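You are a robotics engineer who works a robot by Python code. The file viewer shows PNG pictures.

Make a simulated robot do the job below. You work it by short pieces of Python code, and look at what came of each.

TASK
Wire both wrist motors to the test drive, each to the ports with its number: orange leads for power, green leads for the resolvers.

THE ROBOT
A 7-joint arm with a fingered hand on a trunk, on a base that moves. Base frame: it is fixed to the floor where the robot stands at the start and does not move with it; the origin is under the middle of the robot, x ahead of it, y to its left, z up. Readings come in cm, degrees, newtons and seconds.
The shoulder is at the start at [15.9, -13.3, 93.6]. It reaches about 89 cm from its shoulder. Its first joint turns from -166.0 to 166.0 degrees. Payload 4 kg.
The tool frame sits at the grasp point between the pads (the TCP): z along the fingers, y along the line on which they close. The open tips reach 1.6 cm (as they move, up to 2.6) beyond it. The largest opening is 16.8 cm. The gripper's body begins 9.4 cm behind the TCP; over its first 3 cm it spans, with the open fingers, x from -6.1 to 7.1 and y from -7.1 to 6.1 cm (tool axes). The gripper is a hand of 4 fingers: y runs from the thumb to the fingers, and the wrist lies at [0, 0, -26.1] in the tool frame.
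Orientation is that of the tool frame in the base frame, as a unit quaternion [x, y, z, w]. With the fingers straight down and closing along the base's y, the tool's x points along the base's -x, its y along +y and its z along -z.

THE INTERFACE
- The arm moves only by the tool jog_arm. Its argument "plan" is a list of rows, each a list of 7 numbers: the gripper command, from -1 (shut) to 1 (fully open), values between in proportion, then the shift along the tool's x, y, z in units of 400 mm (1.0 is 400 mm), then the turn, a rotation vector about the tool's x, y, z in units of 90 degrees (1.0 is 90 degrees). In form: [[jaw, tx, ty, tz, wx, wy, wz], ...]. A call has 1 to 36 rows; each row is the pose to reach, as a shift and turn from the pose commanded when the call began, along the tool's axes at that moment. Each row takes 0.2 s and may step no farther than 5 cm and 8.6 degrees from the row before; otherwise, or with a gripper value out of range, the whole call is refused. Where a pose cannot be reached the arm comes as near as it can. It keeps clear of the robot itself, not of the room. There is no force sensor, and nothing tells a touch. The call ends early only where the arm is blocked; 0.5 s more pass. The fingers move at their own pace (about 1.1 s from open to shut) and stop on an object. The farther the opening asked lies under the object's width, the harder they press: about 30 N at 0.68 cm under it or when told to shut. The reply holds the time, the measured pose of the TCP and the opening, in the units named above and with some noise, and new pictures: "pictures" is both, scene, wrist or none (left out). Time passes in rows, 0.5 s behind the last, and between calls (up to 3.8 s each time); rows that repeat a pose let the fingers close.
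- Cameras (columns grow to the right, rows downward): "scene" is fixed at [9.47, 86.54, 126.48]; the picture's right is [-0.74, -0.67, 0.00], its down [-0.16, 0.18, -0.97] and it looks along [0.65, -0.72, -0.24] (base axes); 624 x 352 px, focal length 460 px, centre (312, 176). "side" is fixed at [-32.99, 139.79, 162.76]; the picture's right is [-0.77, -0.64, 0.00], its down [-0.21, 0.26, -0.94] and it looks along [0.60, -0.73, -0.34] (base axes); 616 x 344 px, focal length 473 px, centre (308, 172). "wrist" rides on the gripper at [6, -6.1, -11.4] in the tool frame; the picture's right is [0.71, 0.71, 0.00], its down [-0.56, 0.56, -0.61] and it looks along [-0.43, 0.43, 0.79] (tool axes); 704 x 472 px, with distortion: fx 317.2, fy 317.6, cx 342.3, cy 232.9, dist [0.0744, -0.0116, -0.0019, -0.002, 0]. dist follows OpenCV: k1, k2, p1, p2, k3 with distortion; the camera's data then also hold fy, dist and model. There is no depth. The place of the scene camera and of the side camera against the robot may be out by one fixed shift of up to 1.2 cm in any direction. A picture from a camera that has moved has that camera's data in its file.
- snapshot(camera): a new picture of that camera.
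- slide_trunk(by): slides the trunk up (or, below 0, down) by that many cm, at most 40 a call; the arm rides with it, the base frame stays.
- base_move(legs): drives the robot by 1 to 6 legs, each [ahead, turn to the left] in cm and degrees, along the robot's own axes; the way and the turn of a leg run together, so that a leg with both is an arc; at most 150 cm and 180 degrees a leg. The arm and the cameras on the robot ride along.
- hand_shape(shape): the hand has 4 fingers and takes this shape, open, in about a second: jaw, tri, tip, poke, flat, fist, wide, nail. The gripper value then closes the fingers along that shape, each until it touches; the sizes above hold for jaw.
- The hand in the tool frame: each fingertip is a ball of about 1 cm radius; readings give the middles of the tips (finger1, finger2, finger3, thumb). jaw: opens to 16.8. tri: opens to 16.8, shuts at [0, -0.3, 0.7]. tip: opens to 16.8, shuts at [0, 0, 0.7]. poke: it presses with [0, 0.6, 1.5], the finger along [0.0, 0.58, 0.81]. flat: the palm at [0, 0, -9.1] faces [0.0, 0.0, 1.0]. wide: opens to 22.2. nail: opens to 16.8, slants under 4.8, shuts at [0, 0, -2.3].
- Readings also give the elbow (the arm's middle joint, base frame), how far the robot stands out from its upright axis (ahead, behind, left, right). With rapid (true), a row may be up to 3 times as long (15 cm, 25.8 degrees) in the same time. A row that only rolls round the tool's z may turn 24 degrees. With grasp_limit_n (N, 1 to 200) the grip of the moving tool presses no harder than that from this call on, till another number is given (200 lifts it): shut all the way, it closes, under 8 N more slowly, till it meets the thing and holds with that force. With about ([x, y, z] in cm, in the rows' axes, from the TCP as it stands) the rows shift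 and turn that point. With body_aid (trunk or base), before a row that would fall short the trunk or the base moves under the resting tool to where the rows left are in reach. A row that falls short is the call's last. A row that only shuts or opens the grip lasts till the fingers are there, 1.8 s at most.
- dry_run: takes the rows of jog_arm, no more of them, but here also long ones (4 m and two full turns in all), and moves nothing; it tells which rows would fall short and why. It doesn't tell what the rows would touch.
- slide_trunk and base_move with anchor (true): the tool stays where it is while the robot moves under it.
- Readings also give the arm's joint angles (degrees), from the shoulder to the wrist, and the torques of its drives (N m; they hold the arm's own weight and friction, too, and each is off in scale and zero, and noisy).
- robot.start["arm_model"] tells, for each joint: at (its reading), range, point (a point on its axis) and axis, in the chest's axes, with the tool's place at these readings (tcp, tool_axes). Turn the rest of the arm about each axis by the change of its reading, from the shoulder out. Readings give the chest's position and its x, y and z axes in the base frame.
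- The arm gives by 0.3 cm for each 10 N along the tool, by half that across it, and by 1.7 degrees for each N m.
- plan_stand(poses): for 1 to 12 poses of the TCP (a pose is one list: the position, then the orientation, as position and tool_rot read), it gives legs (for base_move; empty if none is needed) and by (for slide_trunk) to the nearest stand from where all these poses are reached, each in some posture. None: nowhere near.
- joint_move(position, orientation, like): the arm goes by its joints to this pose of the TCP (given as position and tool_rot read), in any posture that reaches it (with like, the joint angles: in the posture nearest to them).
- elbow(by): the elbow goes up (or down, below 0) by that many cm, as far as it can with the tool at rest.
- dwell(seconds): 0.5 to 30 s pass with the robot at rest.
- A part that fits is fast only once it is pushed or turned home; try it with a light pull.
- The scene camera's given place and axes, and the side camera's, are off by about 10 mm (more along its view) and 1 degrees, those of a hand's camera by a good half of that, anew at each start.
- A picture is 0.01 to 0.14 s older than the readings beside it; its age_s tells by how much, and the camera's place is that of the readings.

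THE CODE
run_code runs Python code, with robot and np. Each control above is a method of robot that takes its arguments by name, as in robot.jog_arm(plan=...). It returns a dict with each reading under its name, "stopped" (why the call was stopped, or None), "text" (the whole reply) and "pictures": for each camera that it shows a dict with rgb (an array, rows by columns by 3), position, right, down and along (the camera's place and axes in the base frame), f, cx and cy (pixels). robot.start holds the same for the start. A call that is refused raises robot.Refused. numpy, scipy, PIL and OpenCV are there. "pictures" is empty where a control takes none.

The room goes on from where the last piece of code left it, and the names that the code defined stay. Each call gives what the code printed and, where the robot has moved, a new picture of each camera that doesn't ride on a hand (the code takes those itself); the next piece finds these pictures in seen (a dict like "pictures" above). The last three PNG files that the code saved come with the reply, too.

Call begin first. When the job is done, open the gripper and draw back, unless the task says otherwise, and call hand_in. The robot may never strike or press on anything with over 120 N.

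Request:
begin()

```text
The code runs in /workdir/runs/start0.
t: 0.0
position: [42.48, -8.22, 98.89]
tool_rot: [0.0, 1.0, 0.001, 0.0]
finger_gap: 16.77
shape: jaw
fingertips: [[9.26, -0.05, 0.79], [0.05, 9.29, 0.69], [-9.28, 0.01, 0.76], [0.06, -9.31, 0.63]]
joint angles: [53.4, -64.3, -11.4, 114.8, 0.0, 76.6, -79.1]
joint torques: [0.03, 0.72, -4.33, -5.41, 0.1, -0.07, -0.06]
elbow: [14.19, -13.42, 128.03]
trunk travel left (down, up): [-50.0, 9.0]
robot x, y, heading: [0.12, 0.15, 0.2]
stands out: [52.9, 25.5, 26.7, 26.7]
chest position: [0.02, -0.02, 101.5]
chest axes: [[1.0, 0.0, 0.0], [0.0, 1.0, 0.0], [0.0, 0.0, 1.0]]
at 0 s; pictures: scene, side
```

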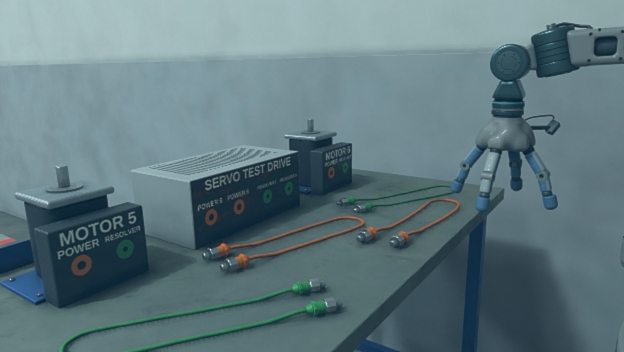

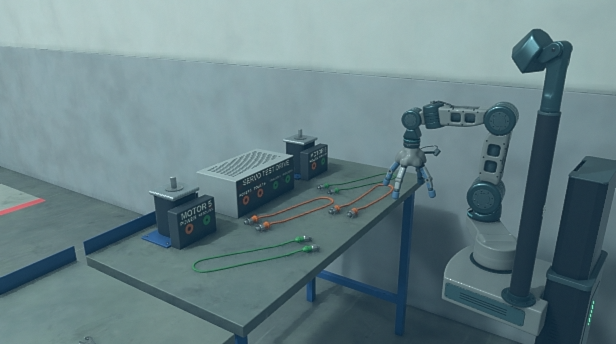

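```python
import json
for k,v in robot.start.items():
    if k!='pictures': print(k, v)
for k,v in robot.start['pictures'].items():
    print(k,{a:b for a,b in v.items() if a!='rgb'})
from PIL import Image
r=robot.snapshot(camera='wrist')
print(r.keys()); print(r['text'])
w=r['pictures']['wrist']
print({a:b for a,b in w.items() if a!='rgb'})
Image.fromarray(w['rgb']).save('w.png')
Image.fromarray(robot.start['pictures']['scene']['rgb']).resize((1872,1056),Image.LANCZOS).save('s.png')
Image.fromarray(robot.start['pictures']['side']['rgb']).resize((1848,1032),Image.LANCZOS).save('s2.png')
```

```text
stopped None
text t: 0.0
position: [42.48, -8.22, 98.89]
tool_rot: [0.0, 1.0, 0.001, 0.0]
finger_gap: 16.77
shape: jaw
fingertips: [[9.26, -0.05, 0.79], [0.05, 9.29, 0.69], [-9.28, 0.01, 0.76], [0.06, -9.31, 0.63]]
joint angles: [53.4, -64.3, -11.4, 114.8, 0.0, 76.6, -79.1]
joint torques: [0.03, 0.72, -4.33, -5.41, 0.1, -0.07, -0.06]
elbow: [14.19, -13.42, 128.03]
trunk travel left (down, up): [-50.0, 9.0]
robot x, y, heading: [0.12, 0.15, 0.2]
stands out: [52.9, 25.5, 26.7, 26.7]
chest position: [0.02, -0.02, 101.5]
chest axes: [[1.0, 0.0, 0.0], [0.0, 1.0, 0.0], [0.0, 0.0, 1.0]]
t 0.0
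position [42.48, -8.22, 98.89]
tool_rot [0.0, 1.0, 0.001, 0.0]
finger_gap 16.77
shape jaw
fingertips [[9.26, -0.05, 0.79], [0.05, 9.29, 0.69], [-9.28, 0.01, 0.76], [0.06, -9.31, 0.63]]
joint angles [53.4, -64.3, -11.4, 114.8, 0.0, 76.6, -79.1]
joint torques [0.03, 0.72, -4.33, -5.41, 0.1, -0.07, -0.06]
elbow [14.19, -13.42, 128.03]
trunk travel left (down, up) [-50.0, 9.0]
robot x, y, heading [0.12, 0.15, 0.2]
stands out [52.9, 25.5, 26.7, 26.7]
chest position [0.02, -0.02, 101.5]
chest axes [[1.0, 0.0, 0.0], [0.0, 1.0, 0.0], [0.0, 0.0, 1.0]]
arm_model {'at': [53.43, -64.35, -11.4, 114.78, -0.02, 76.62, -79.07], 'range': [[-164.0, 164.0], [-135.0, 135.0], [-84.0, 118.0], [2.0, 147.0], [-84.0, 84.0], [-115.0, 115.0], [-172.0, 172.0]], 'point': [[6.0, 0.0, -15.97], [15.89, -13.33, -7.97], [15.89, -13.33, 0.01], [14.26, -13.65, 26.43], [35.28, -9.59, 25.03], [42.44, -8.21, 23.29], [42.44, -8.21, 16.29]], 'axis': [[0.0, 0.0, -1.0], [0.0, 0.0, -1.0], [-0.1893, 0.9819, 0.0], [-0.1893, 0.9819, 0.0], [-0.2273, -0.0438, -0.9728], [-0.1896, 0.9819, 0.0001], [-0.0001, 0.0, -1.0]], 'slides': [False, False, False, False, False, False, False], 'tcp': [42.43, -8.21, -2.78], 'tool_axes': [[-1.0, 0.0, 0.0001], [0.0, 1.0, 0.0], [-0.0001, 0.0, -1.0]]}
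scene {'position': array([  9.47,  86.54, 126.48]), 'right': array([-0.7445, -0.6676,  0.    ]), 'down': array([-0.1623,  0.181 , -0.97  ]), 'along': array([ 0.6476, -0.7222, -0.2431]), 'f': 460.4, 'cx': 312.0, 'cy': 176.0, 'age_s': 0.104}
wrist {'position': array([ 36.23, -14.18, 110.27]), 'right': array([-0.7073,  0.7069, -0.0009]), 'down': array([0.5575, 0.5586, 0.6141]), 'along': array([ 0.4347,  0.4339, -0.7892]), 'f': 317.2, 'cx': 342.3, 'cy': 232.9, 'fy': 317.6, 'dist': array([ 0.0744, -0.0116, -0.0019, -0.002 ,  0.    ]), 'model': 'radial', 'age_s': 0.112}
side {'position': array([-32.99, 139.79, 162.76]), 'right': array([-0.7716, -0.6362,  0.    ]), 'down': array([-0.2143,  0.2599, -0.9416]), 'along': array([ 0.599 , -0.7265, -0.3368]), 'f': 472.6, 'cx': 308.0, 'cy': 172.0, 'age_s': 0.108}
dict_keys(['stopped', 'text', 'taken', 'pictures'])
taken
{'position': array([ 36.23, -14.18, 110.27]), 'right': array([-0.7073,  0.7069, -0.0009]), 'down': array([0.5575, 0.5586, 0.6141]), 'along': array([ 0.4347,  0.4339, -0.7892]), 'f': 317.2, 'cx': 342.3, 'cy': 232.9, 'fy': 317.6, 'dist': array([ 0.0744, -0.0116, -0.0019, -0.002 ,  0.    ]), 'model': 'radial', 'age_s': 0.112}
at 0 s; pictures: w.png, s.png, s2.png
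```

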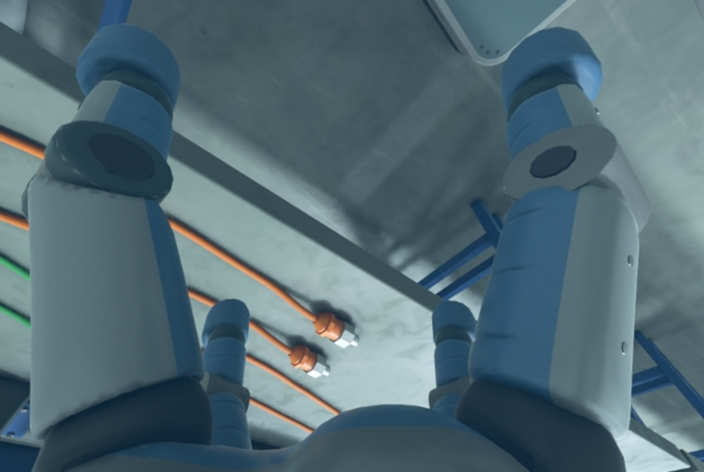

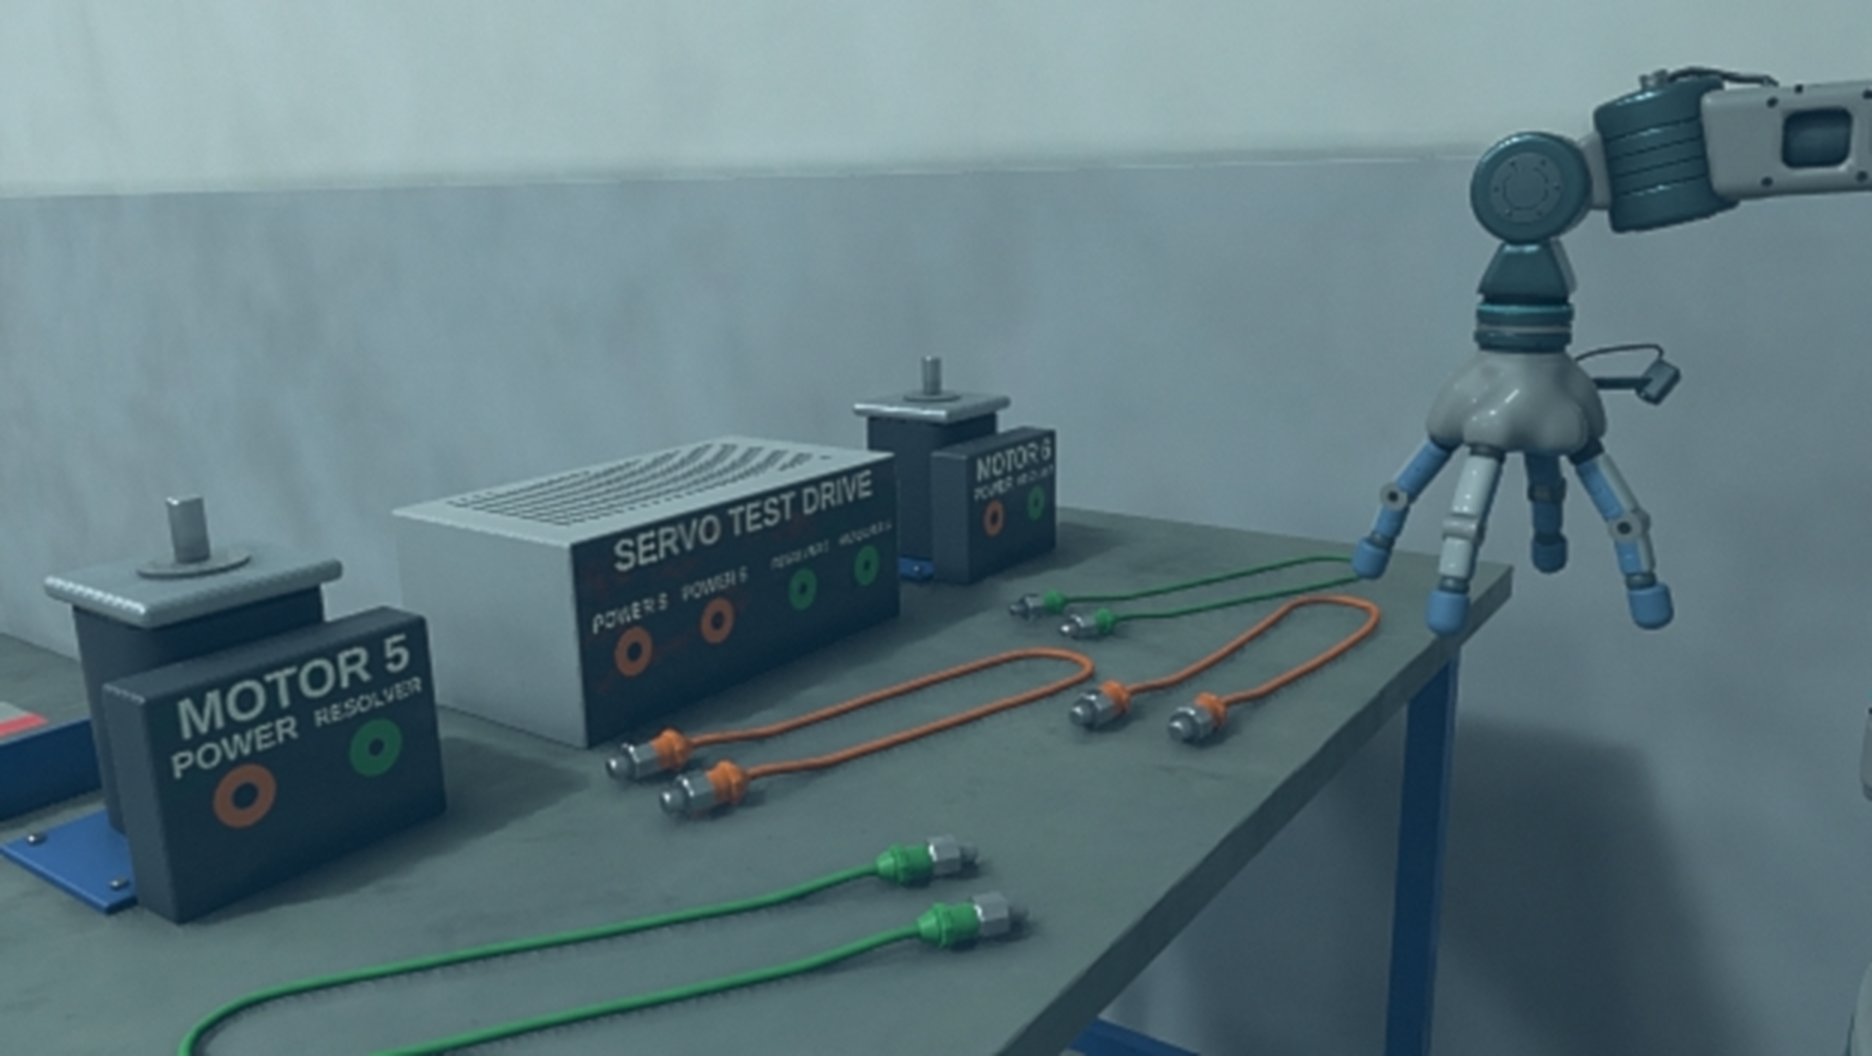

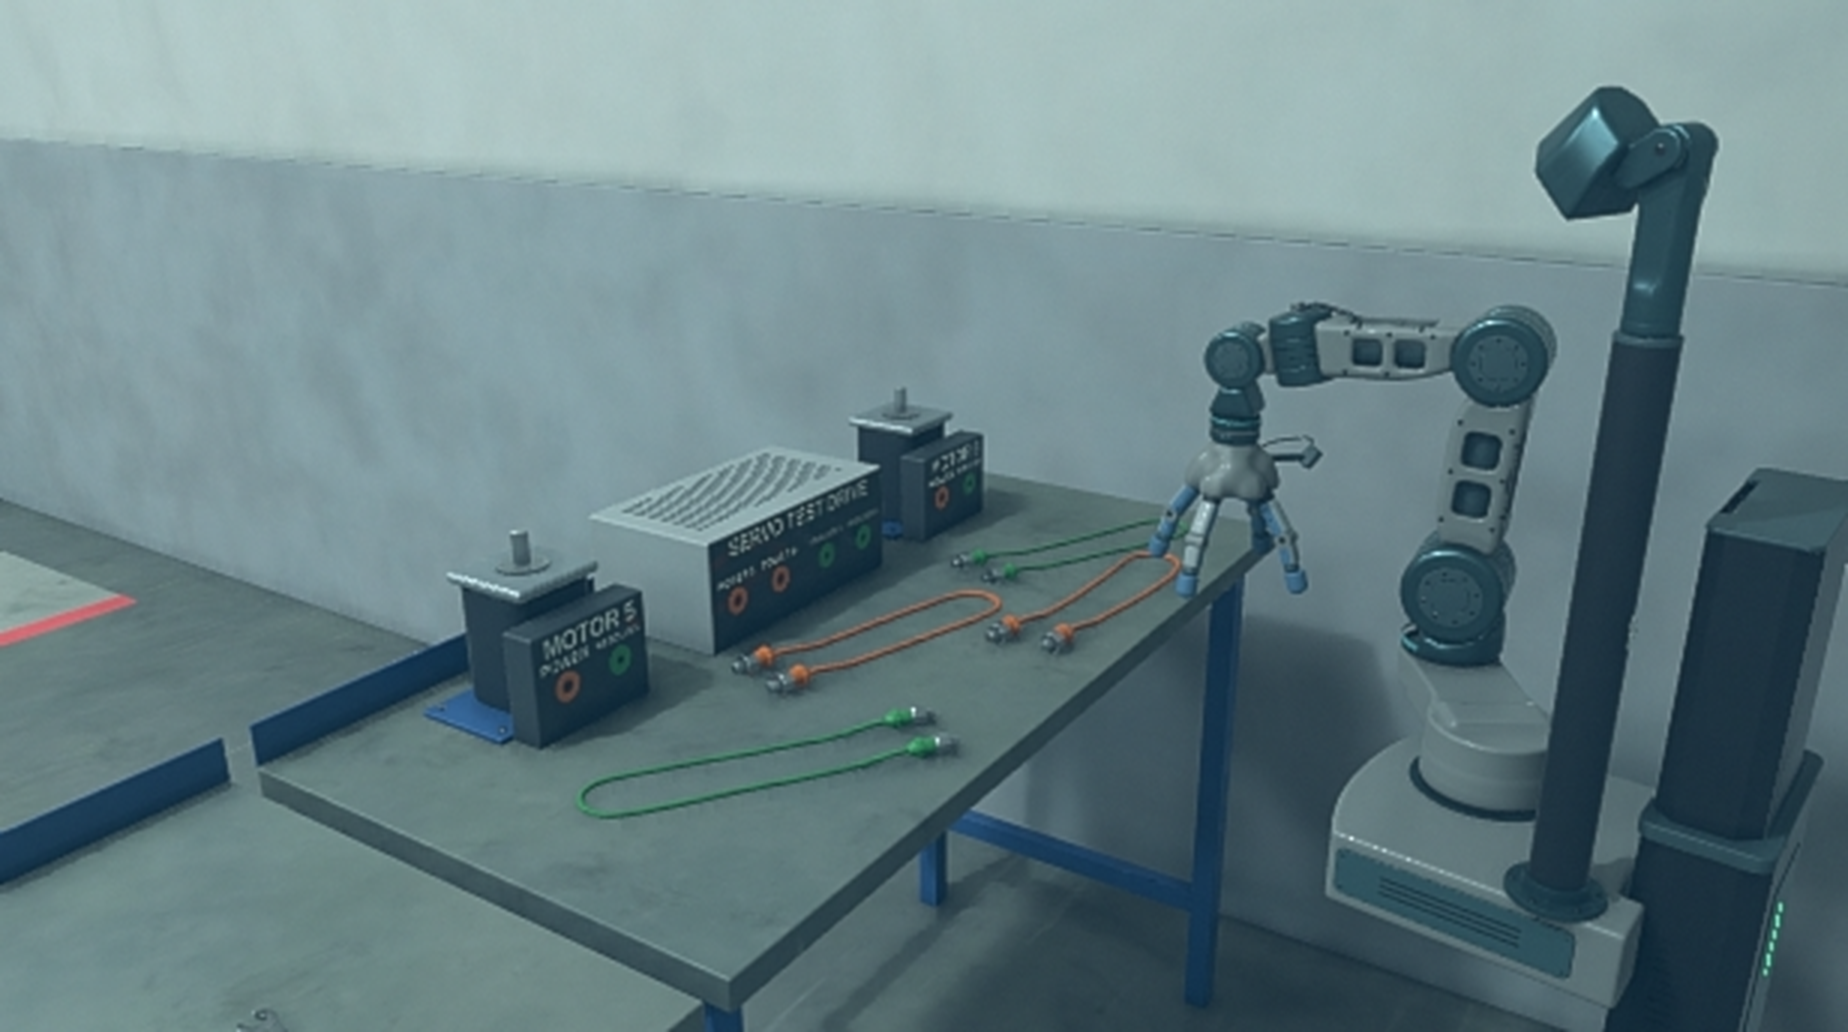

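```python
import cv2, pickle
from scipy.spatial.transform import Rotation as Ro
from scipy.optimize import least_squares
np.set_printoptions(precision=2,suppress=True,linewidth=160)
def camR(c): 
    M=np.array([c['right'],c['down'],c['along']]).T
    u,s,vt=np.linalg.svd(M); return u@vt
def KD(c):
    K=np.array([[c['f'],0,c['cx']],[0,c.get('fy',c['f']),c['cy']],[0,0,1.]])
    return K,np.array(c.get('dist',np.zeros(5)),float)
def ray(c,uv):
    K,D=KD(c)
    p=cv2.undistortPoints(np.array([[uv]],float),K,D)[0,0]
    d=camR(c)@np.array([p[0],p[1],1]); return np.array(c['position'],float),d/np.linalg.norm(d)
def proj(c,P):
    K,D=KD(c); P=np.atleast_2d(np.array(P,float))
    q=(P-c['position'])@camR(c)
    uv,_=cv2.projectPoints(q,np.zeros(3),np.zeros(3),K,D); return uv[:,0,:]
def tri(obs):
    A=np.zeros((3,3));b=np.zeros(3)
    rs=[ray(c,uv) for c,uv in obs]
    for o,d in rs:
        M=np.eye(3)-np.outer(d,d);A+=M;b+=M@o
    P=np.linalg.solve(A,b)
    return P,[float(np.linalg.norm(np.cross(P-o,d)).round(2)) for o,d in rs]
def onz(c,uv,z):
    o,d=ray(c,uv); return o+d*(z-o[2])/d[2]
S0=robot.start['pictures']['scene']; D0=robot.start['pictures']['side']; W0=w
print(tri([(S0,(1200/3,722/3)),(W0,(337,330)),(D0,(1058/3,638/3))]))
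print(tri([(S0,(1100/3,705/3)),(W0,(310,361)),(D0,(1003/3,630/3))]))
for n,a,b in [('m5p',(245,795),(567,686)),('m5r',(376,747),(620,659)),('p5',(633,651),(738,601)),('p6',(717,620),(781,577)),('r5',(802,589),(827,555)),('r6',(866,565),(863,537)),('m6p',(993,519),(941,497)),('m6r',(1036,502),(969,483))]:
    print(n,tri([(S0,np.array(a)/3),(D0,np.array(b)/3)]))
```

```text
(array([56.61,  5.73, 89.57]), [0.26, 0.55, 0.51])
(array([63.49,  7.91, 89.48]), [0.31, 0.34, 0.55])
m5p (array([79.68, 61.33, 96.32]), [0.42, 0.42])
m5r (array([80.22, 53.99, 96.51]), [0.45, 0.45])
p5 (array([81.12, 35.92, 97.16]), [0.42, 0.42])
p6 (array([82.88, 27.28, 96.92]), [0.58, 0.58])
r5 (array([84.16, 17.86, 96.76]), [0.58, 0.58])
r6 (array([85.73,  9.3 , 96.48]), [0.56, 0.56])
m6p (array([ 90.89, -13.4 ,  95.17]), [0.63, 0.63])
m6r (array([ 91.43, -20.79,  95.42]), [0.63, 0.63])
at 0 s; pictures: none, as the robot has not moved
```

```python
def sync(r):
    global CP,CR,LAST
    CP=np.array(r['position'],float);CR=Ro.from_quat(r['tool_rot']);LAST=r
sync(robot.start); GRIP=1.0
def grip(g,n=1,**k):
    global GRIP,LAST
    GRIP=g
    LAST=robot.jog_arm(plan=[[g,0,0,0,0,0,0]]*n,**k); return LAST
def snap(cam='wrist'):
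    return robot.snapshot(camera=cam)['pictures'][cam]
def crop(c,box,s=4):
    im=Image.fromarray(c['rgb'] if isinstance(c,dict) else c).crop(box); return im.resize((int(im.width*s),int(im.height*s)),Image.BICUBIC)
def mosaic(ims,cols,fn):
    ims=[Image.fromarray(i) if isinstance(i,np.ndarray) else i for i in ims]
    W=max(i.width for i in ims);H=max(i.height for i in ims);rows=(len(ims)+cols-1)//cols
    M=Image.new('RGB',(W*cols,H*rows))
    for k,i in enumerate(ims): M.paste(i,((k%cols)*W,(k//cols)*H))
    M.save(fn)
ims=[];ws=[]
for sh in ['tip','tri','jaw']:
    r=robot.hand_shape(shape=sh); print(sh,r['finger_gap'],r['fingertips'])
    for g in [-0.3,-0.7,-1]:
        r=grip(g); print(g,r['finger_gap'],r['fingertips'])
        if g==-0.7:
            ims.append(crop(snap('scene'),(430,70,590,240),4)); ws.append(snap()['rgb'])
mosaic(ims,3,'a.png');mosaic(ws,2,'b.png')
print(r['text'])
```

```text
tip 16.77 [[12.03, 0.08, -0.91], [0.05, 9.29, 0.69], [-12.05, -0.04, -0.87], [0.06, -9.31, 0.63]]
-0.3 5.91 [[12.46, -0.08, -1.26], [0.05, 3.82, 0.69], [-12.4, -0.07, -1.23], [0.03, -3.81, 0.58]]
-0.7 2.37 [[12.21, -0.01, -1.2], [-0.01, 1.86, 0.61], [-12.36, 0.0, -1.18], [0.01, -2.04, 0.67]]
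-1 0.0 [[12.21, 0.02, -1.11], [-0.05, 0.66, 0.51], [-12.13, 0.04, -1.11], [0.03, -0.64, 0.63]]
tri 16.77 [[9.32, 0.01, 0.57], [0.02, 8.65, 0.91], [-9.38, 0.0, 0.55], [-0.1, -8.7, 0.86]]
-0.3 5.8 [[3.85, 0.03, 0.73], [-0.01, 3.93, 0.71], [-3.88, -0.06, 0.75], [0.01, -3.87, 0.72]]
-0.7 2.47 [[2.09, 0.06, 0.67], [0.0, 2.21, 0.73], [-2.12, 0.01, 0.68], [0.02, -2.2, 0.68]]
-1 0.01 [[1.06, 0.01, 0.8], [-0.07, 1.05, 0.78], [-1.03, -0.01, 0.81], [-0.03, -1.01, 0.88]]
jaw 16.74 [[8.88, 0.03, 0.85], [0.02, 8.45, 1.0], [-8.78, 0.01, 0.76], [0.01, -9.0, 0.77]]
-0.3 5.66 [[3.52, -0.08, 0.6], [-0.05, 3.45, 0.61], [-3.46, 0.12, 0.58], [-0.02, -3.7, 0.56]]
-0.7 2.47 [[1.92, 0.02, 0.6], [0.04, 1.87, 0.6], [-1.93, 0.04, 0.62], [-0.04, -2.11, 0.62]]
-1 0.02 [[0.85, -0.04, 0.79], [0.08, 0.91, 0.81], [-0.83, -0.03, 0.77], [0.0, -0.83, 0.68]]
t: 17.6
position: [42.48, -8.22, 98.89]
tool_rot: [0.0, 1.0, 0.001, 0.0]
finger_gap: 0.02
shape: jaw
fingertips: [[0.85, -0.04, 0.79], [0.08, 0.91, 0.81], [-0.83, -0.03, 0.77], [0.0, -0.83, 0.68]]
joint angles: [53.4, -64.3, -11.4, 114.8, 0.0, 76.6, -79.1]
joint torques: [0.08, 0.72, -4.34, -5.35, 0.08, -0.06, -0.06]
elbow: [14.19, -13.42, 128.03]
joints allow a turn about the tool's z of: [280.0, -90.0]
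trunk travel left (down, up): [-50.0, 9.0]
robot x, y, heading: [0.12, 0.15, 0.2]
stands out: [48.3, 25.5, 26.7, 26.7]
chest position: [0.02, -0.02, 101.5]
chest axes: [[1.0, 0.0, 0.0], [0.0, 1.0, 0.0], [0.0, 0.0, 1.0]]
at 18 s; pictures: scene, side, a.png, b.png
```

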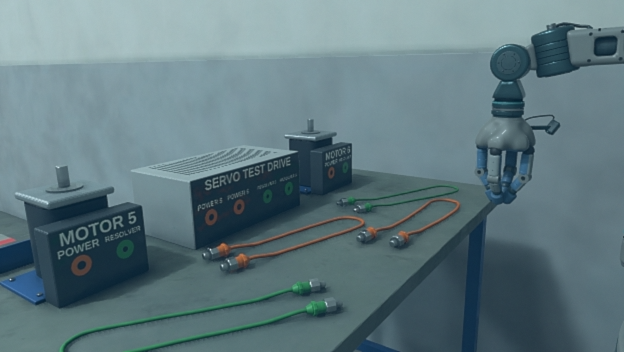

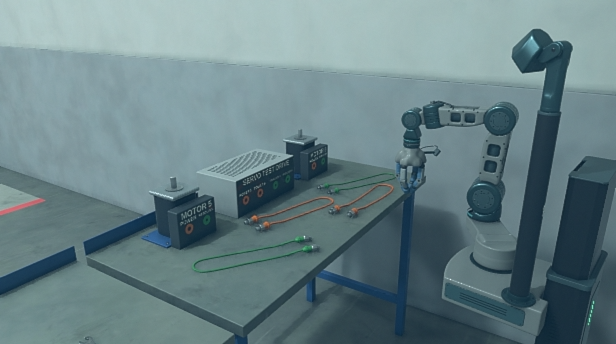

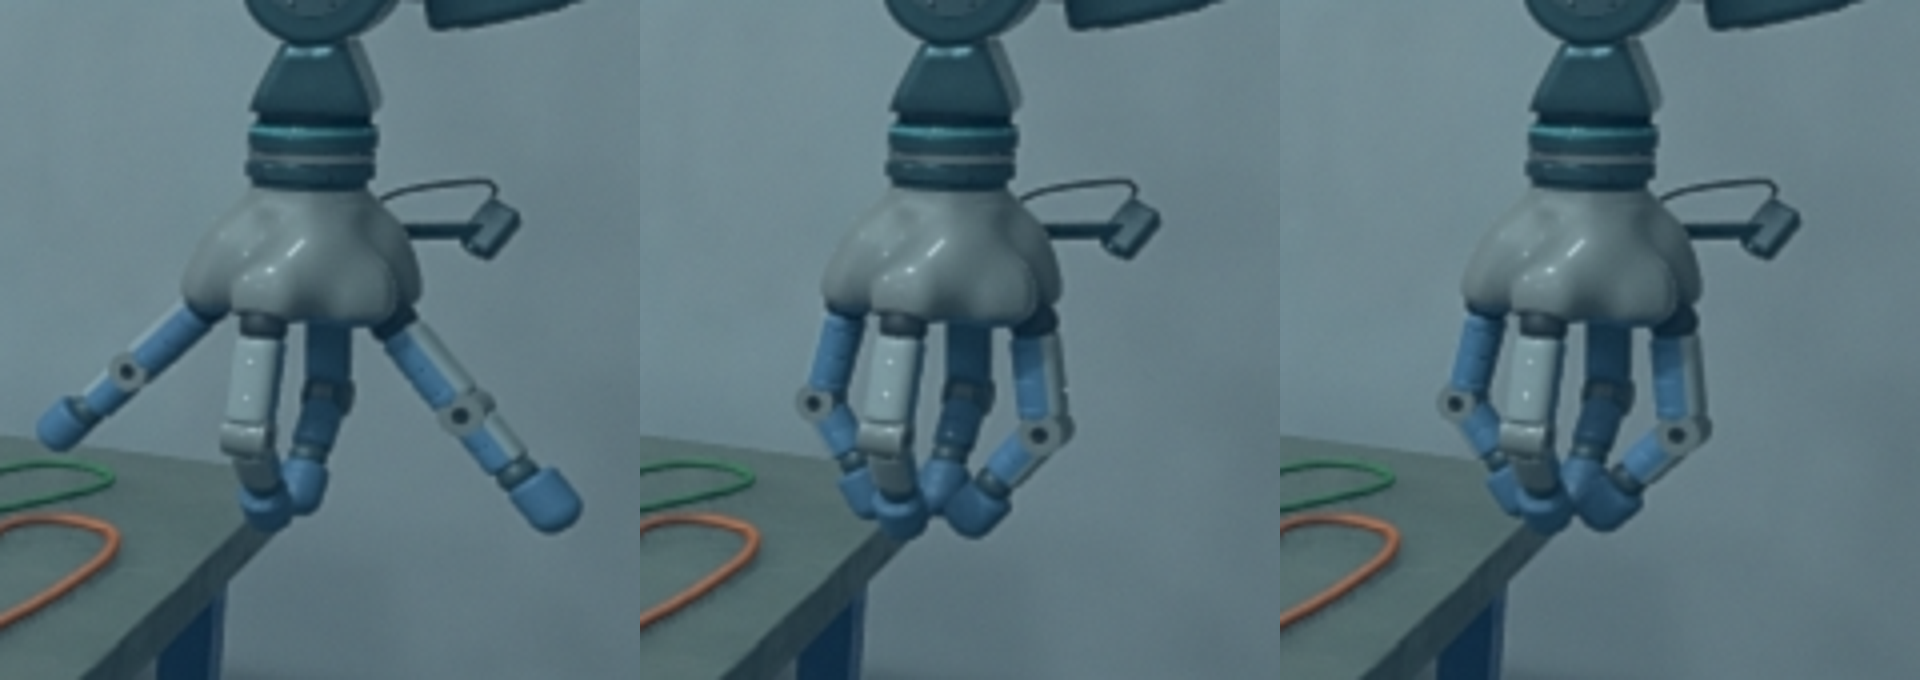

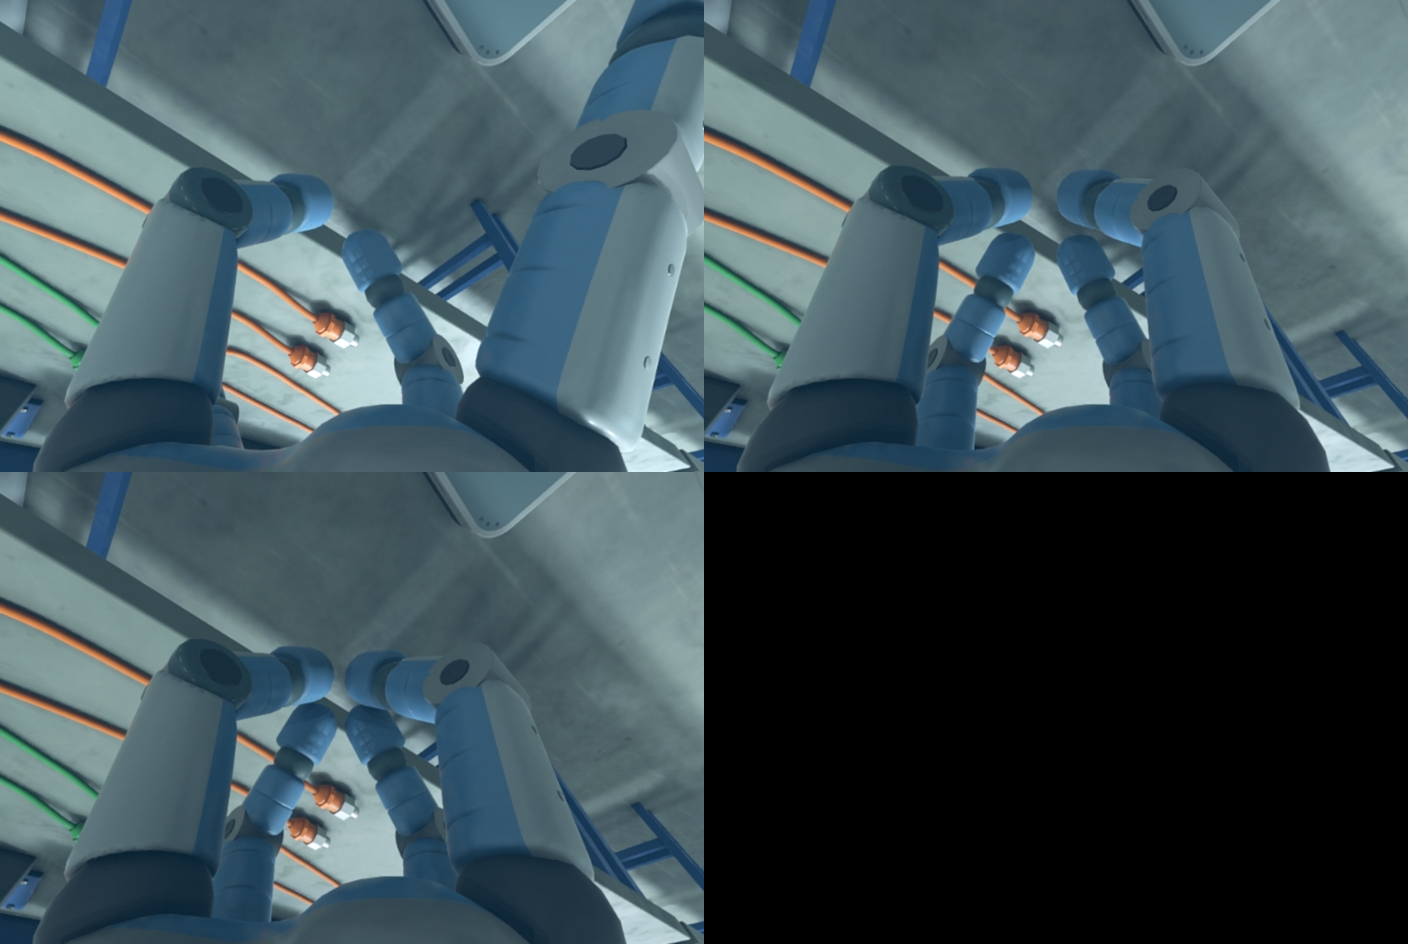

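```python
A_T=np.array([1,-1,0])/2**.5; B_T=np.array([1,1,0])/2**.5; Z_T=np.array([0,0,1.])
HT=np.array([A_T,B_T,Z_T]).T   # hand axes in tool frame
def hv(h): return np.array([np.cos(np.radians(h)),np.sin(np.radians(h)),0])
UP=np.array([0,0,1.])
def ori(h,tilt=0,roll=0):
    "fingers lean toward heading h by tilt from straight down; roll 0: camera at the rear/under side"
    f=hv(h);t=np.radians(tilt)
    z=f*np.sin(t)-UP*np.cos(t); a=-(f*np.cos(t)+UP*np.sin(t)); b=np.cross(z,a)
    return Ro.from_matrix(np.array([a,b,z]).T@HT.T)*Ro.from_rotvec([0,0,np.radians(roll)])
def rows_to(wps,step=3.0,astep=7.0,g=None):
    g=GRIP if g is None else g
    rows=[];p0,r0=CP,CR
    for p,r in wps:
        p=np.array(p,float); dr=(r0.inv()*r).as_rotvec()
        n=max(1,int(np.ceil(max(np.linalg.norm(p-p0)/step,np.degrees(np.linalg.norm(dr))/astep)-1e-6)))
        for i in range(1,n+1):
            rows.append((p0+(p-p0)*i/n, r0*Ro.from_rotvec(dr*i/n)))
        p0,r0=p,r
    return rows
def enc(rows,g):
    return [[float(g),*(CR.inv().apply(p-CP)/40).tolist(),*((CR.inv()*r).as_rotvec()/(np.pi/2)).tolist()] for p,r in rows]
def path(wps,step=3.0,astep=7.0,g=None,quiet=False,**k):
    global CP,CR,LAST,GRIP
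    if g is not None: GRIP=g
    rows=rows_to(wps,step,astep)
    for i in range(0,len(rows),36):
        ch=rows[i:i+36]
        r=robot.jog_arm(plan=enc(ch,GRIP),**k); LAST=r
        CP,CR=ch[-1]
        e=np.array(r['position'])-CP; ea=np.degrees((Ro.from_quat(r['tool_rot'])*CR.inv()).as_rotvec())
        if r['stopped'] or np.linalg.norm(e)>1.5 or np.linalg.norm(ea)>5:
            print('!! STOP',r['stopped'],e,ea); print(r['text']); sync(r); raise RuntimeError('stopped')
    if not quiet: print('at',np.array(r['position']),'err',e,ea,'gap',r['finger_gap'],'q',r['joint angles'])
    return r
def go(p=None,R=None,**k): return path([(CP if p is None else p,CR if R is None else R)],**k)
def dry(wps):
    rows=[(np.array(p,float),r) for p,r in wps]
    return robot.dry_run(plan=enc(rows,GRIP))['text']
PICS={}
def shot(name):
    r=robot.jog_arm(plan=[[GRIP,0,0,0,0,0,0]],pictures='wrist')
    c=dict(r['pictures']['wrist']); c['P']=np.array(r['position']);c['R']=Ro.from_quat(r['tool_rot']);c['tips']=np.array(r['fingertips']);c['CP']=CP.copy();c['CR']=CR
    PICS[name]=c; return c
r=robot.hand_shape(shape='wide'); GRIP=1.0; print(r['fingertips'])
go([45,-5,112])
print(dry([([55,10,112],ori(10,25)),([62,20,112],ori(10,35))]))
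go([55,10,112],ori(10,25))
c=shot('s1'); crop(c,(0,0,704,472),2).save('a.png')
```

```text
[[11.63, -0.01, -0.64], [-0.03, 11.18, -0.43], [-11.62, -0.01, -0.66], [0.03, -11.72, -0.81]]
at [ 44.91  -5.06 111.89] err [-0.09 -0.06 -0.11] [0. 0. 0.] gap 22.18 q [42.8, -56.0, -7.0, 84.1, 0.0, 102.9, -76.8]
every row is in reach
fingertips at the last pose, as now bent (base frame): [[52.9, 27.1, 107.8], [66.8, 29.6, 117.6], [69.7, 12.7, 117.7], [55.9, 10.2, 107.8]]
at [ 55.06   9.96 111.83] err [ 0.06 -0.04 -0.17] [0.03 0.09 0.07] gap 22.18 q [-12.5, 0.0, -19.5, 100.7, 3.5, 73.9, -46.2]
at 22 s; pictures: scene, side, a.png
```

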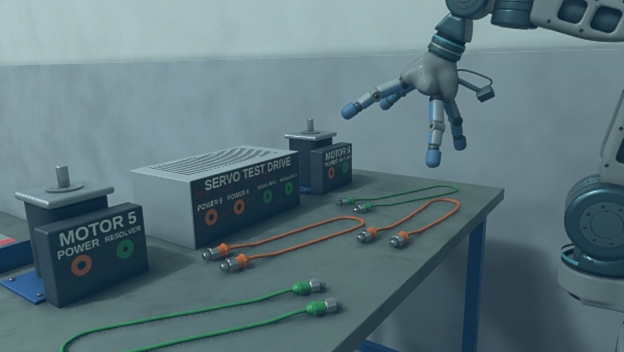

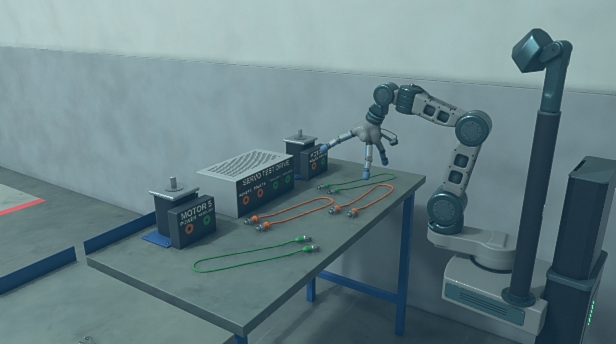

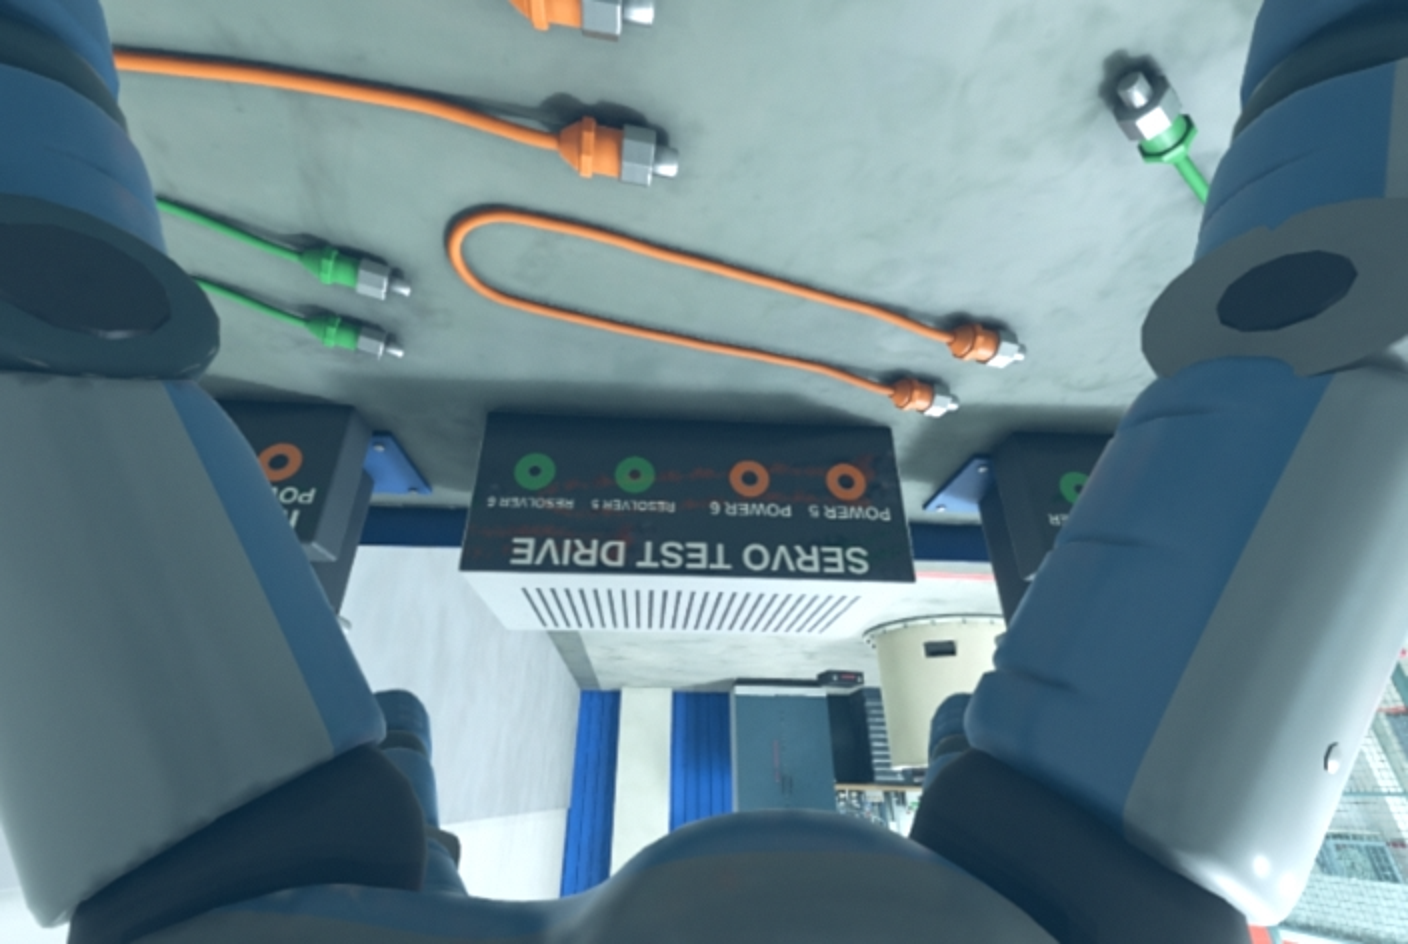

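```python
views={'s2':([64,16,108],ori(10,25)),'s3':([62,4,110],ori(35,20)),'s4':([60,22,112],ori(-15,20)),'s5':([60,14,114],ori(10,30,40)),'s6':([60,14,114],ori(10,30,-40)),'s7':([66,-8,110],ori(0,25))}
for n,(p,R) in views.items():
    t=dry([(p,R)]); print(n,t.split('\n')[0])
    if t.startswith('every'):
        go(p,R); shot(n)
mosaic([PICS[n]['rgb'] for n in views if n in PICS],2,'a.png')
```

```text
s2 every row is in reach
at [ 63.98  16.02 107.71] err [-0.02  0.02 -0.29] [-0.29  0.31  0.16] gap 22.18 q [-18.0, 0.2, 1.2, 88.5, 8.0, 65.5, -45.4]
s3 every row is in reach
at [ 61.85   4.03 109.89] err [-0.15  0.03 -0.11] [-0.19 -0.3  -0.19] gap 22.18 q [18.6, -13.3, 15.8, 61.6, -76.0, 76.9, -7.8]
s4 every row is in reach
at [ 59.93  22.1  111.92] err [-0.07  0.1  -0.08] [-0.2  -0.18 -0.14] gap 22.18 q [-58.4, 51.9, 28.7, 37.4, -55.5, 99.0, 30.6]
s5 every row is in reach
at [ 59.85  14.1  113.9 ] err [-0.15  0.1  -0.1 ] [0.13 0.34 0.01] gap 22.18 q [-66.9, 84.4, 22.7, 45.2, -70.2, 75.9, 40.4]
s6 every row is in reach
at [ 60.09  14.1  113.91] err [ 0.09  0.1  -0.09] [-0.19 -0.17  0.4 ] gap 22.18 q [-69.0, 86.6, 24.5, 43.1, -70.5, 75.7, -39.8]
s7 every row is in reach
at [ 66.05  -8.08 109.82] err [ 0.05 -0.08 -0.18] [-0.04 -0.12  0.06] gap 22.18 q [-27.2, 61.3, 22.0, 56.0, -57.3, 73.5, -20.5]
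at 36 s; pictures: scene, side, a.png
```

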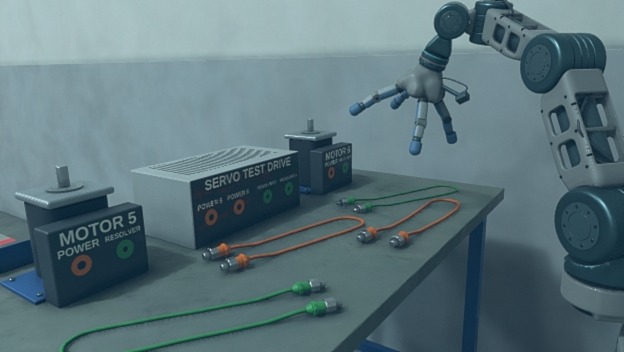

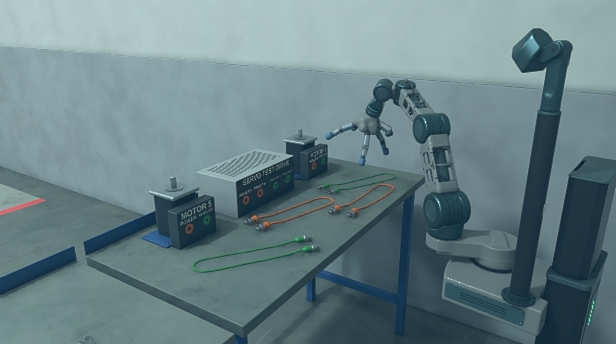

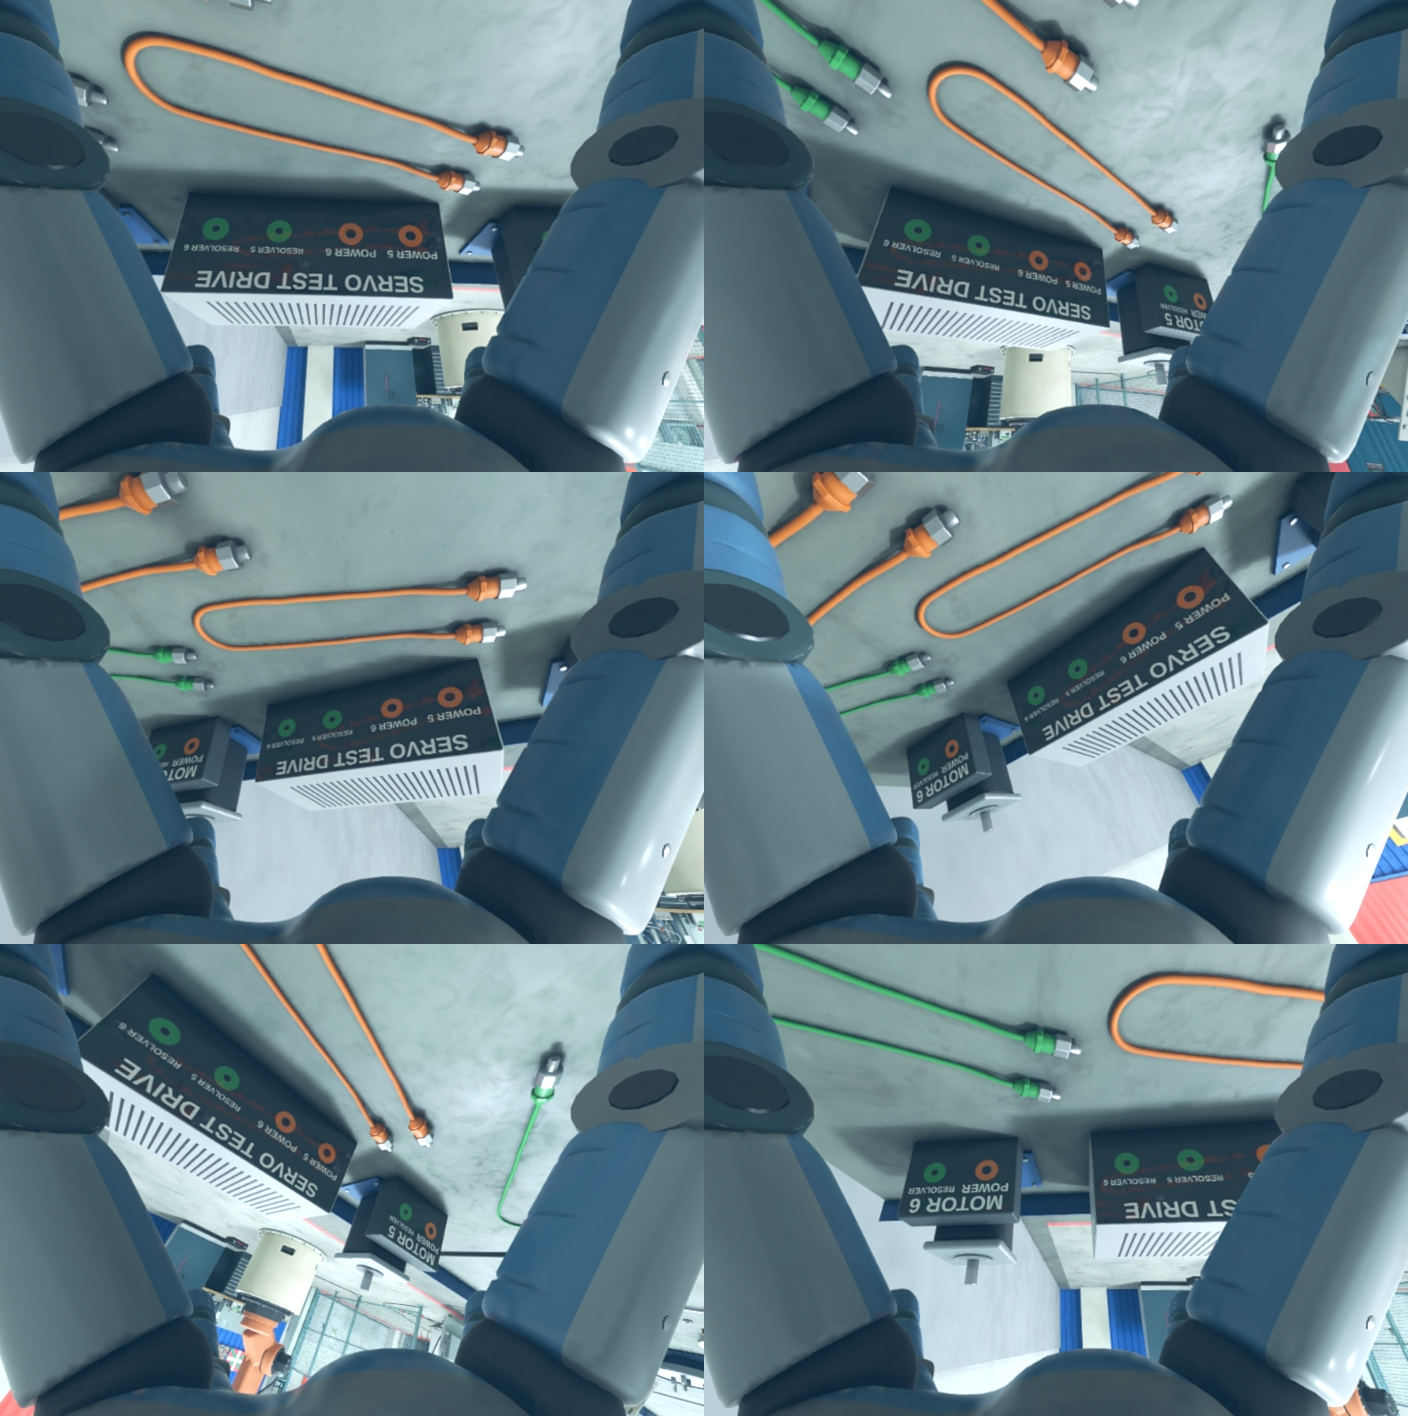

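```python
from scipy import ndimage as ndi
def chroma(rgb,col):
    f=rgb.astype(float)
    return f[...,0]-f[...,2] if col=='o' else f[...,1]-0.5*f[...,0]-0.5*f[...,2]
def ringpts(c,uv,col,rmax=22,n=48):
    "subpixel points of the outer edge of a coloured ring"
    ch=ndi.gaussian_filter(chroma(c['rgb'],col),0.6); uv=np.array(uv,float)
    for it in range(3):
        pts=[]
        for a in np.arange(n)*2*np.pi/n:
            rr=np.arange(0,rmax,0.2); d=np.array([np.cos(a),np.sin(a)])
            v=ndi.map_coordinates(ch,[uv[1]+rr*d[1],uv[0]+rr*d[0]],order=1)
            k=v.argmax(); lo=np.median(v[-8:]); 
            if v[k]-lo<10: continue
            th=(np.percentile(v[v>(v[k]+lo)/2],70)+lo)/2
            j=k
            while j<len(v)-1 and v[j]>th: j+=1
            if j>=len(v)-1: continue
            r_=rr[j-1]+0.2*(v[j-1]-th)/(v[j-1]-v[j]); pts.append(uv+r_*d)
        pts=np.array(pts)
        if len(pts)<10: return None,None
        e=cv2.fitEllipse(pts.astype(np.float32)); uv=np.array(e[0])
    return pts,e
guess={'s1':{'r6':(267,235),'r5':(317,237),'p6':(374,239),'p5':(423,241),'m6p':(140,231)},
's2':{'r6':(216,229),'r5':(279,231),'p6':(350,234),'p5':(410,236)},
's3':{'r6':(213,230),'r5':(274,245),'p6':(334,260),'p5':(378,271),'m5r':(467,294)},
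's4':{'r6':(287,256),'r5':(332,247),'p6':(392,236),'p5':(450,225),'m6p':(192,274)},
's5':{'r6':(332,223),'r5':(374,196),'p6':(430,161),'p5':(486,124),'m6p':(248,276),'m6r':(219,294)},
's6':{'r6':(164,87),'r5':(227,134),'p6':(285,178),'p5':(327,209),'m5r':(405,268),'m5p':(431,286)},
's7':{'r6':(423,218),'r5':(486,216),'m6p':(283,226),'m6r':(230,228)}}
def colof(s): return 'o' if s in('p5','p6','m5p','m6p') else 'g'
OBS=[]
for v,d in guess.items():
    for s,uv in d.items():
        pts,e=ringpts(PICS[v],uv,colof(s),rmax=22 if s[0]!='m' or v=='s7' else 14)
        print(v,s,len(pts),np.array(e[0]),np.array(e[1]))
        OBS.append((v,s,pts,np.array(e[0])))
# nominal mount
def mount(c): 
    return c['R'].inv().apply(np.array(c['position'])-c['P']), c['R'].inv()*Ro.from_matrix(camR(c))
for v in PICS: 
    t,r_=mount(PICS[v]); print(v,t,np.degrees(r_.as_rotvec()))
```

```text
s1 r6 48 [266.91 235.18] [17.93 20.7 ]
s1 r5 48 [316.92 237.01] [18.38 19.82]
s1 p6 48 [374.31 238.93] [18.35 19.99]
s1 p5 48 [422.84 240.58] [18.33 20.72]
s1 m6p 48 [139.53 230.32] [18.29 21.81]
s2 r6 48 [215.39 228.38] [21.67 26.88]
s2 r5 48 [278.77 230.84] [22.22 24.85]
s2 p6 48 [350.34 233.41] [21.95 24.24]
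s2 p5 48 [410.24 235.56] [21.5  25.06]
s3 r6 48 [213.45 229.81] [21.75 27.4 ]
s3 r5 48 [274.24 245.17] [20.21 23.57]
s3 p6 48 [334.17 259.98] [17.51 21.39]
s3 p5 48 [378.22 270.97] [15.47 20.79]
s3 m5r 48 [466.39 293.45] [11.67 18.42]
s4 r6 48 [286.34 255.52] [15.28 20.2 ]
s4 r5 48 [331.83 246.87] [16.8  20.89]
s4 p6 48 [391.6  235.53] [19.05 22.82]
s4 p5 48 [449.56 224.64] [20.52 25.15]
s4 m6p 48 [191.14 273.54] [12.82 19.6 ]
s5 r6 48 [331.68 223.04] [16.34 20.05]
s5 r5 48 [373.26 196.45] [17.6  21.68]
s5 p6 48 [429.44 160.6 ] [19.89 25.13]
s5 p5 48 [485.8  124.49] [21.31 29.35]
s5 m6p 48 [247.41 276.21] [13.42 18.42]
s5 m6r 48 [219.03 293.98] [11.93 17.64]
s6 r6 48 [164.19  86.92] [23.26 34.68]
s6 r5 48 [226.57 133.52] [20.4  28.06]
s6 p6 48 [285.17 177.62] [18.73 23.38]
s6 p5 48 [326.58 208.68] [17.13 20.88]
s6 m5r 48 [405.27 267.65] [12.61 17.63]
s6 m5p 48 [430.4  286.34] [11.94 17.09]
s7 r6 48 [422.44 218.69] [20.69 24.94]
s7 r5 48 [485.96 215.69] [21.46 26.89]
s7 m6p 48 [282.23 225.69] [19.75 23.51]
s7 m6r 48 [230.3  228.13] [18.57 23.48]
s1 [  6.16  -6.2  -11.57] [-35.89 -14.86  43.28]
s2 [  6.2   -5.9  -11.57] [-35.91 -14.92  43.27]
s3 [  6.06  -6.06 -11.37] [-36.   -14.73  43.37]
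s4 [  6.14  -5.94 -11.39] [-35.99 -14.95  43.45]
s5 [  6.09  -6.07 -11.44] [-35.99 -14.84  43.28]
s6 [  6.27  -5.91 -11.43] [-36.04 -14.94  43.31]
s7 [  6.14  -6.01 -11.5 ] [-35.96 -14.77  43.32]
at 36 s; pictures: none, as the robot has not moved
```

```python
ms=[mount(PICS[v]) for v in PICS]
T0=np.mean([m[0] for m in ms],0); R0=Ro.concatenate([m[1] for m in ms]).mean()
names=['p5','p6','r5','r6','m6p','m6r']
def toolpose(c,src):
    if src=='cam':
        R=Ro.from_matrix(camR(c))*R0.inv(); return np.array(c['position'])-R.apply(T0),R
    if src=='read': return c['P'],c['R']
    if src=='cmd': return c['CP'],c['CR']
def mkcam(c,x,src='cam'):
    P,R=toolpose(c,src); M=(R*R0*Ro.from_rotvec(np.radians(x[3:6]))).as_matrix()
    d=dict(c); d.update(position=P+R.apply(T0+x[:3]),right=M[:,0],down=M[:,1],along=M[:,2]); return d
def circ(C,h,r=1.9,n=24):
    a=np.arange(n)*2*np.pi/n; l=hv(h+90)
    return C+r*(np.outer(np.cos(a),l)+np.outer(np.sin(a),UP))
def ellc(c,C,h=10):
    uv=proj(c,circ(C,h)); return np.array(cv2.fitEllipse((uv-uv.mean(0)).astype(np.float32))[0])+uv.mean(0)
init={s:tri([(PICS[v],e) for v,s2,_,e in OBS if s2==s])[0] for s in names}
bias={(v,s):ellc(PICS[v],init[s])-proj(PICS[v],init[s])[0] for v,s,_,e in OBS if s in names}
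for src in ['cam','read','cmd']:
    def f(x):
        res=[]
        for v,s,_,e in OBS:
            if s not in names: continue
            k=names.index(s); res+=list(proj(mkcam(PICS[v],x,src),x[6+3*k:9+3*k])[0]+bias[v,s]-e)
        return np.r_[res,x[:3]/0.5*0.5,x[3:6]/0.6*0.5]
    so=least_squares(f,np.r_[np.zeros(6),np.concatenate([init[s] for s in names])])
    print(src,'rms',np.sqrt(np.mean(so.fun[:-6]**2)),so.x[:6]); print(so.x[6:].reshape(-1,3))
    if src=='cam': XC=so.x[:6]
```

```text
cam rms 0.2677631449805611 [ 0.48 -0.64 -0.27  0.11  0.05 -0.44]
[[ 88.78  30.39  93.94]
 [ 89.86  21.91  93.91]
 [ 91.05  11.96  93.92]
 [ 92.14   3.49  93.87]
 [ 94.64 -16.95  93.8 ]
 [ 95.57 -24.93  93.85]]
read rms 0.4290549659214441 [ 0.58 -0.21 -0.46  0.27 -0.42 -0.39]
[[ 88.93  30.37  94.06]
 [ 89.93  21.88  94.06]
 [ 91.2   11.92  94.03]
 [ 92.19   3.42  94.03]
 [ 94.47 -16.92  94.04]
 [ 95.28 -24.93  94.11]]
cmd rms 0.38185848073505574 [ 0.5  -0.45 -0.83  0.04 -0.5  -0.28]
[[ 88.85  30.02  94.79]
 [ 89.79  21.53  94.78]
 [ 90.88  11.59  94.77]
 [ 91.78   3.14  94.77]
 [ 94.2  -17.24  94.63]
 [ 95.22 -25.23  94.6 ]]
at 36 s; pictures: none, as the robot has not moved
```

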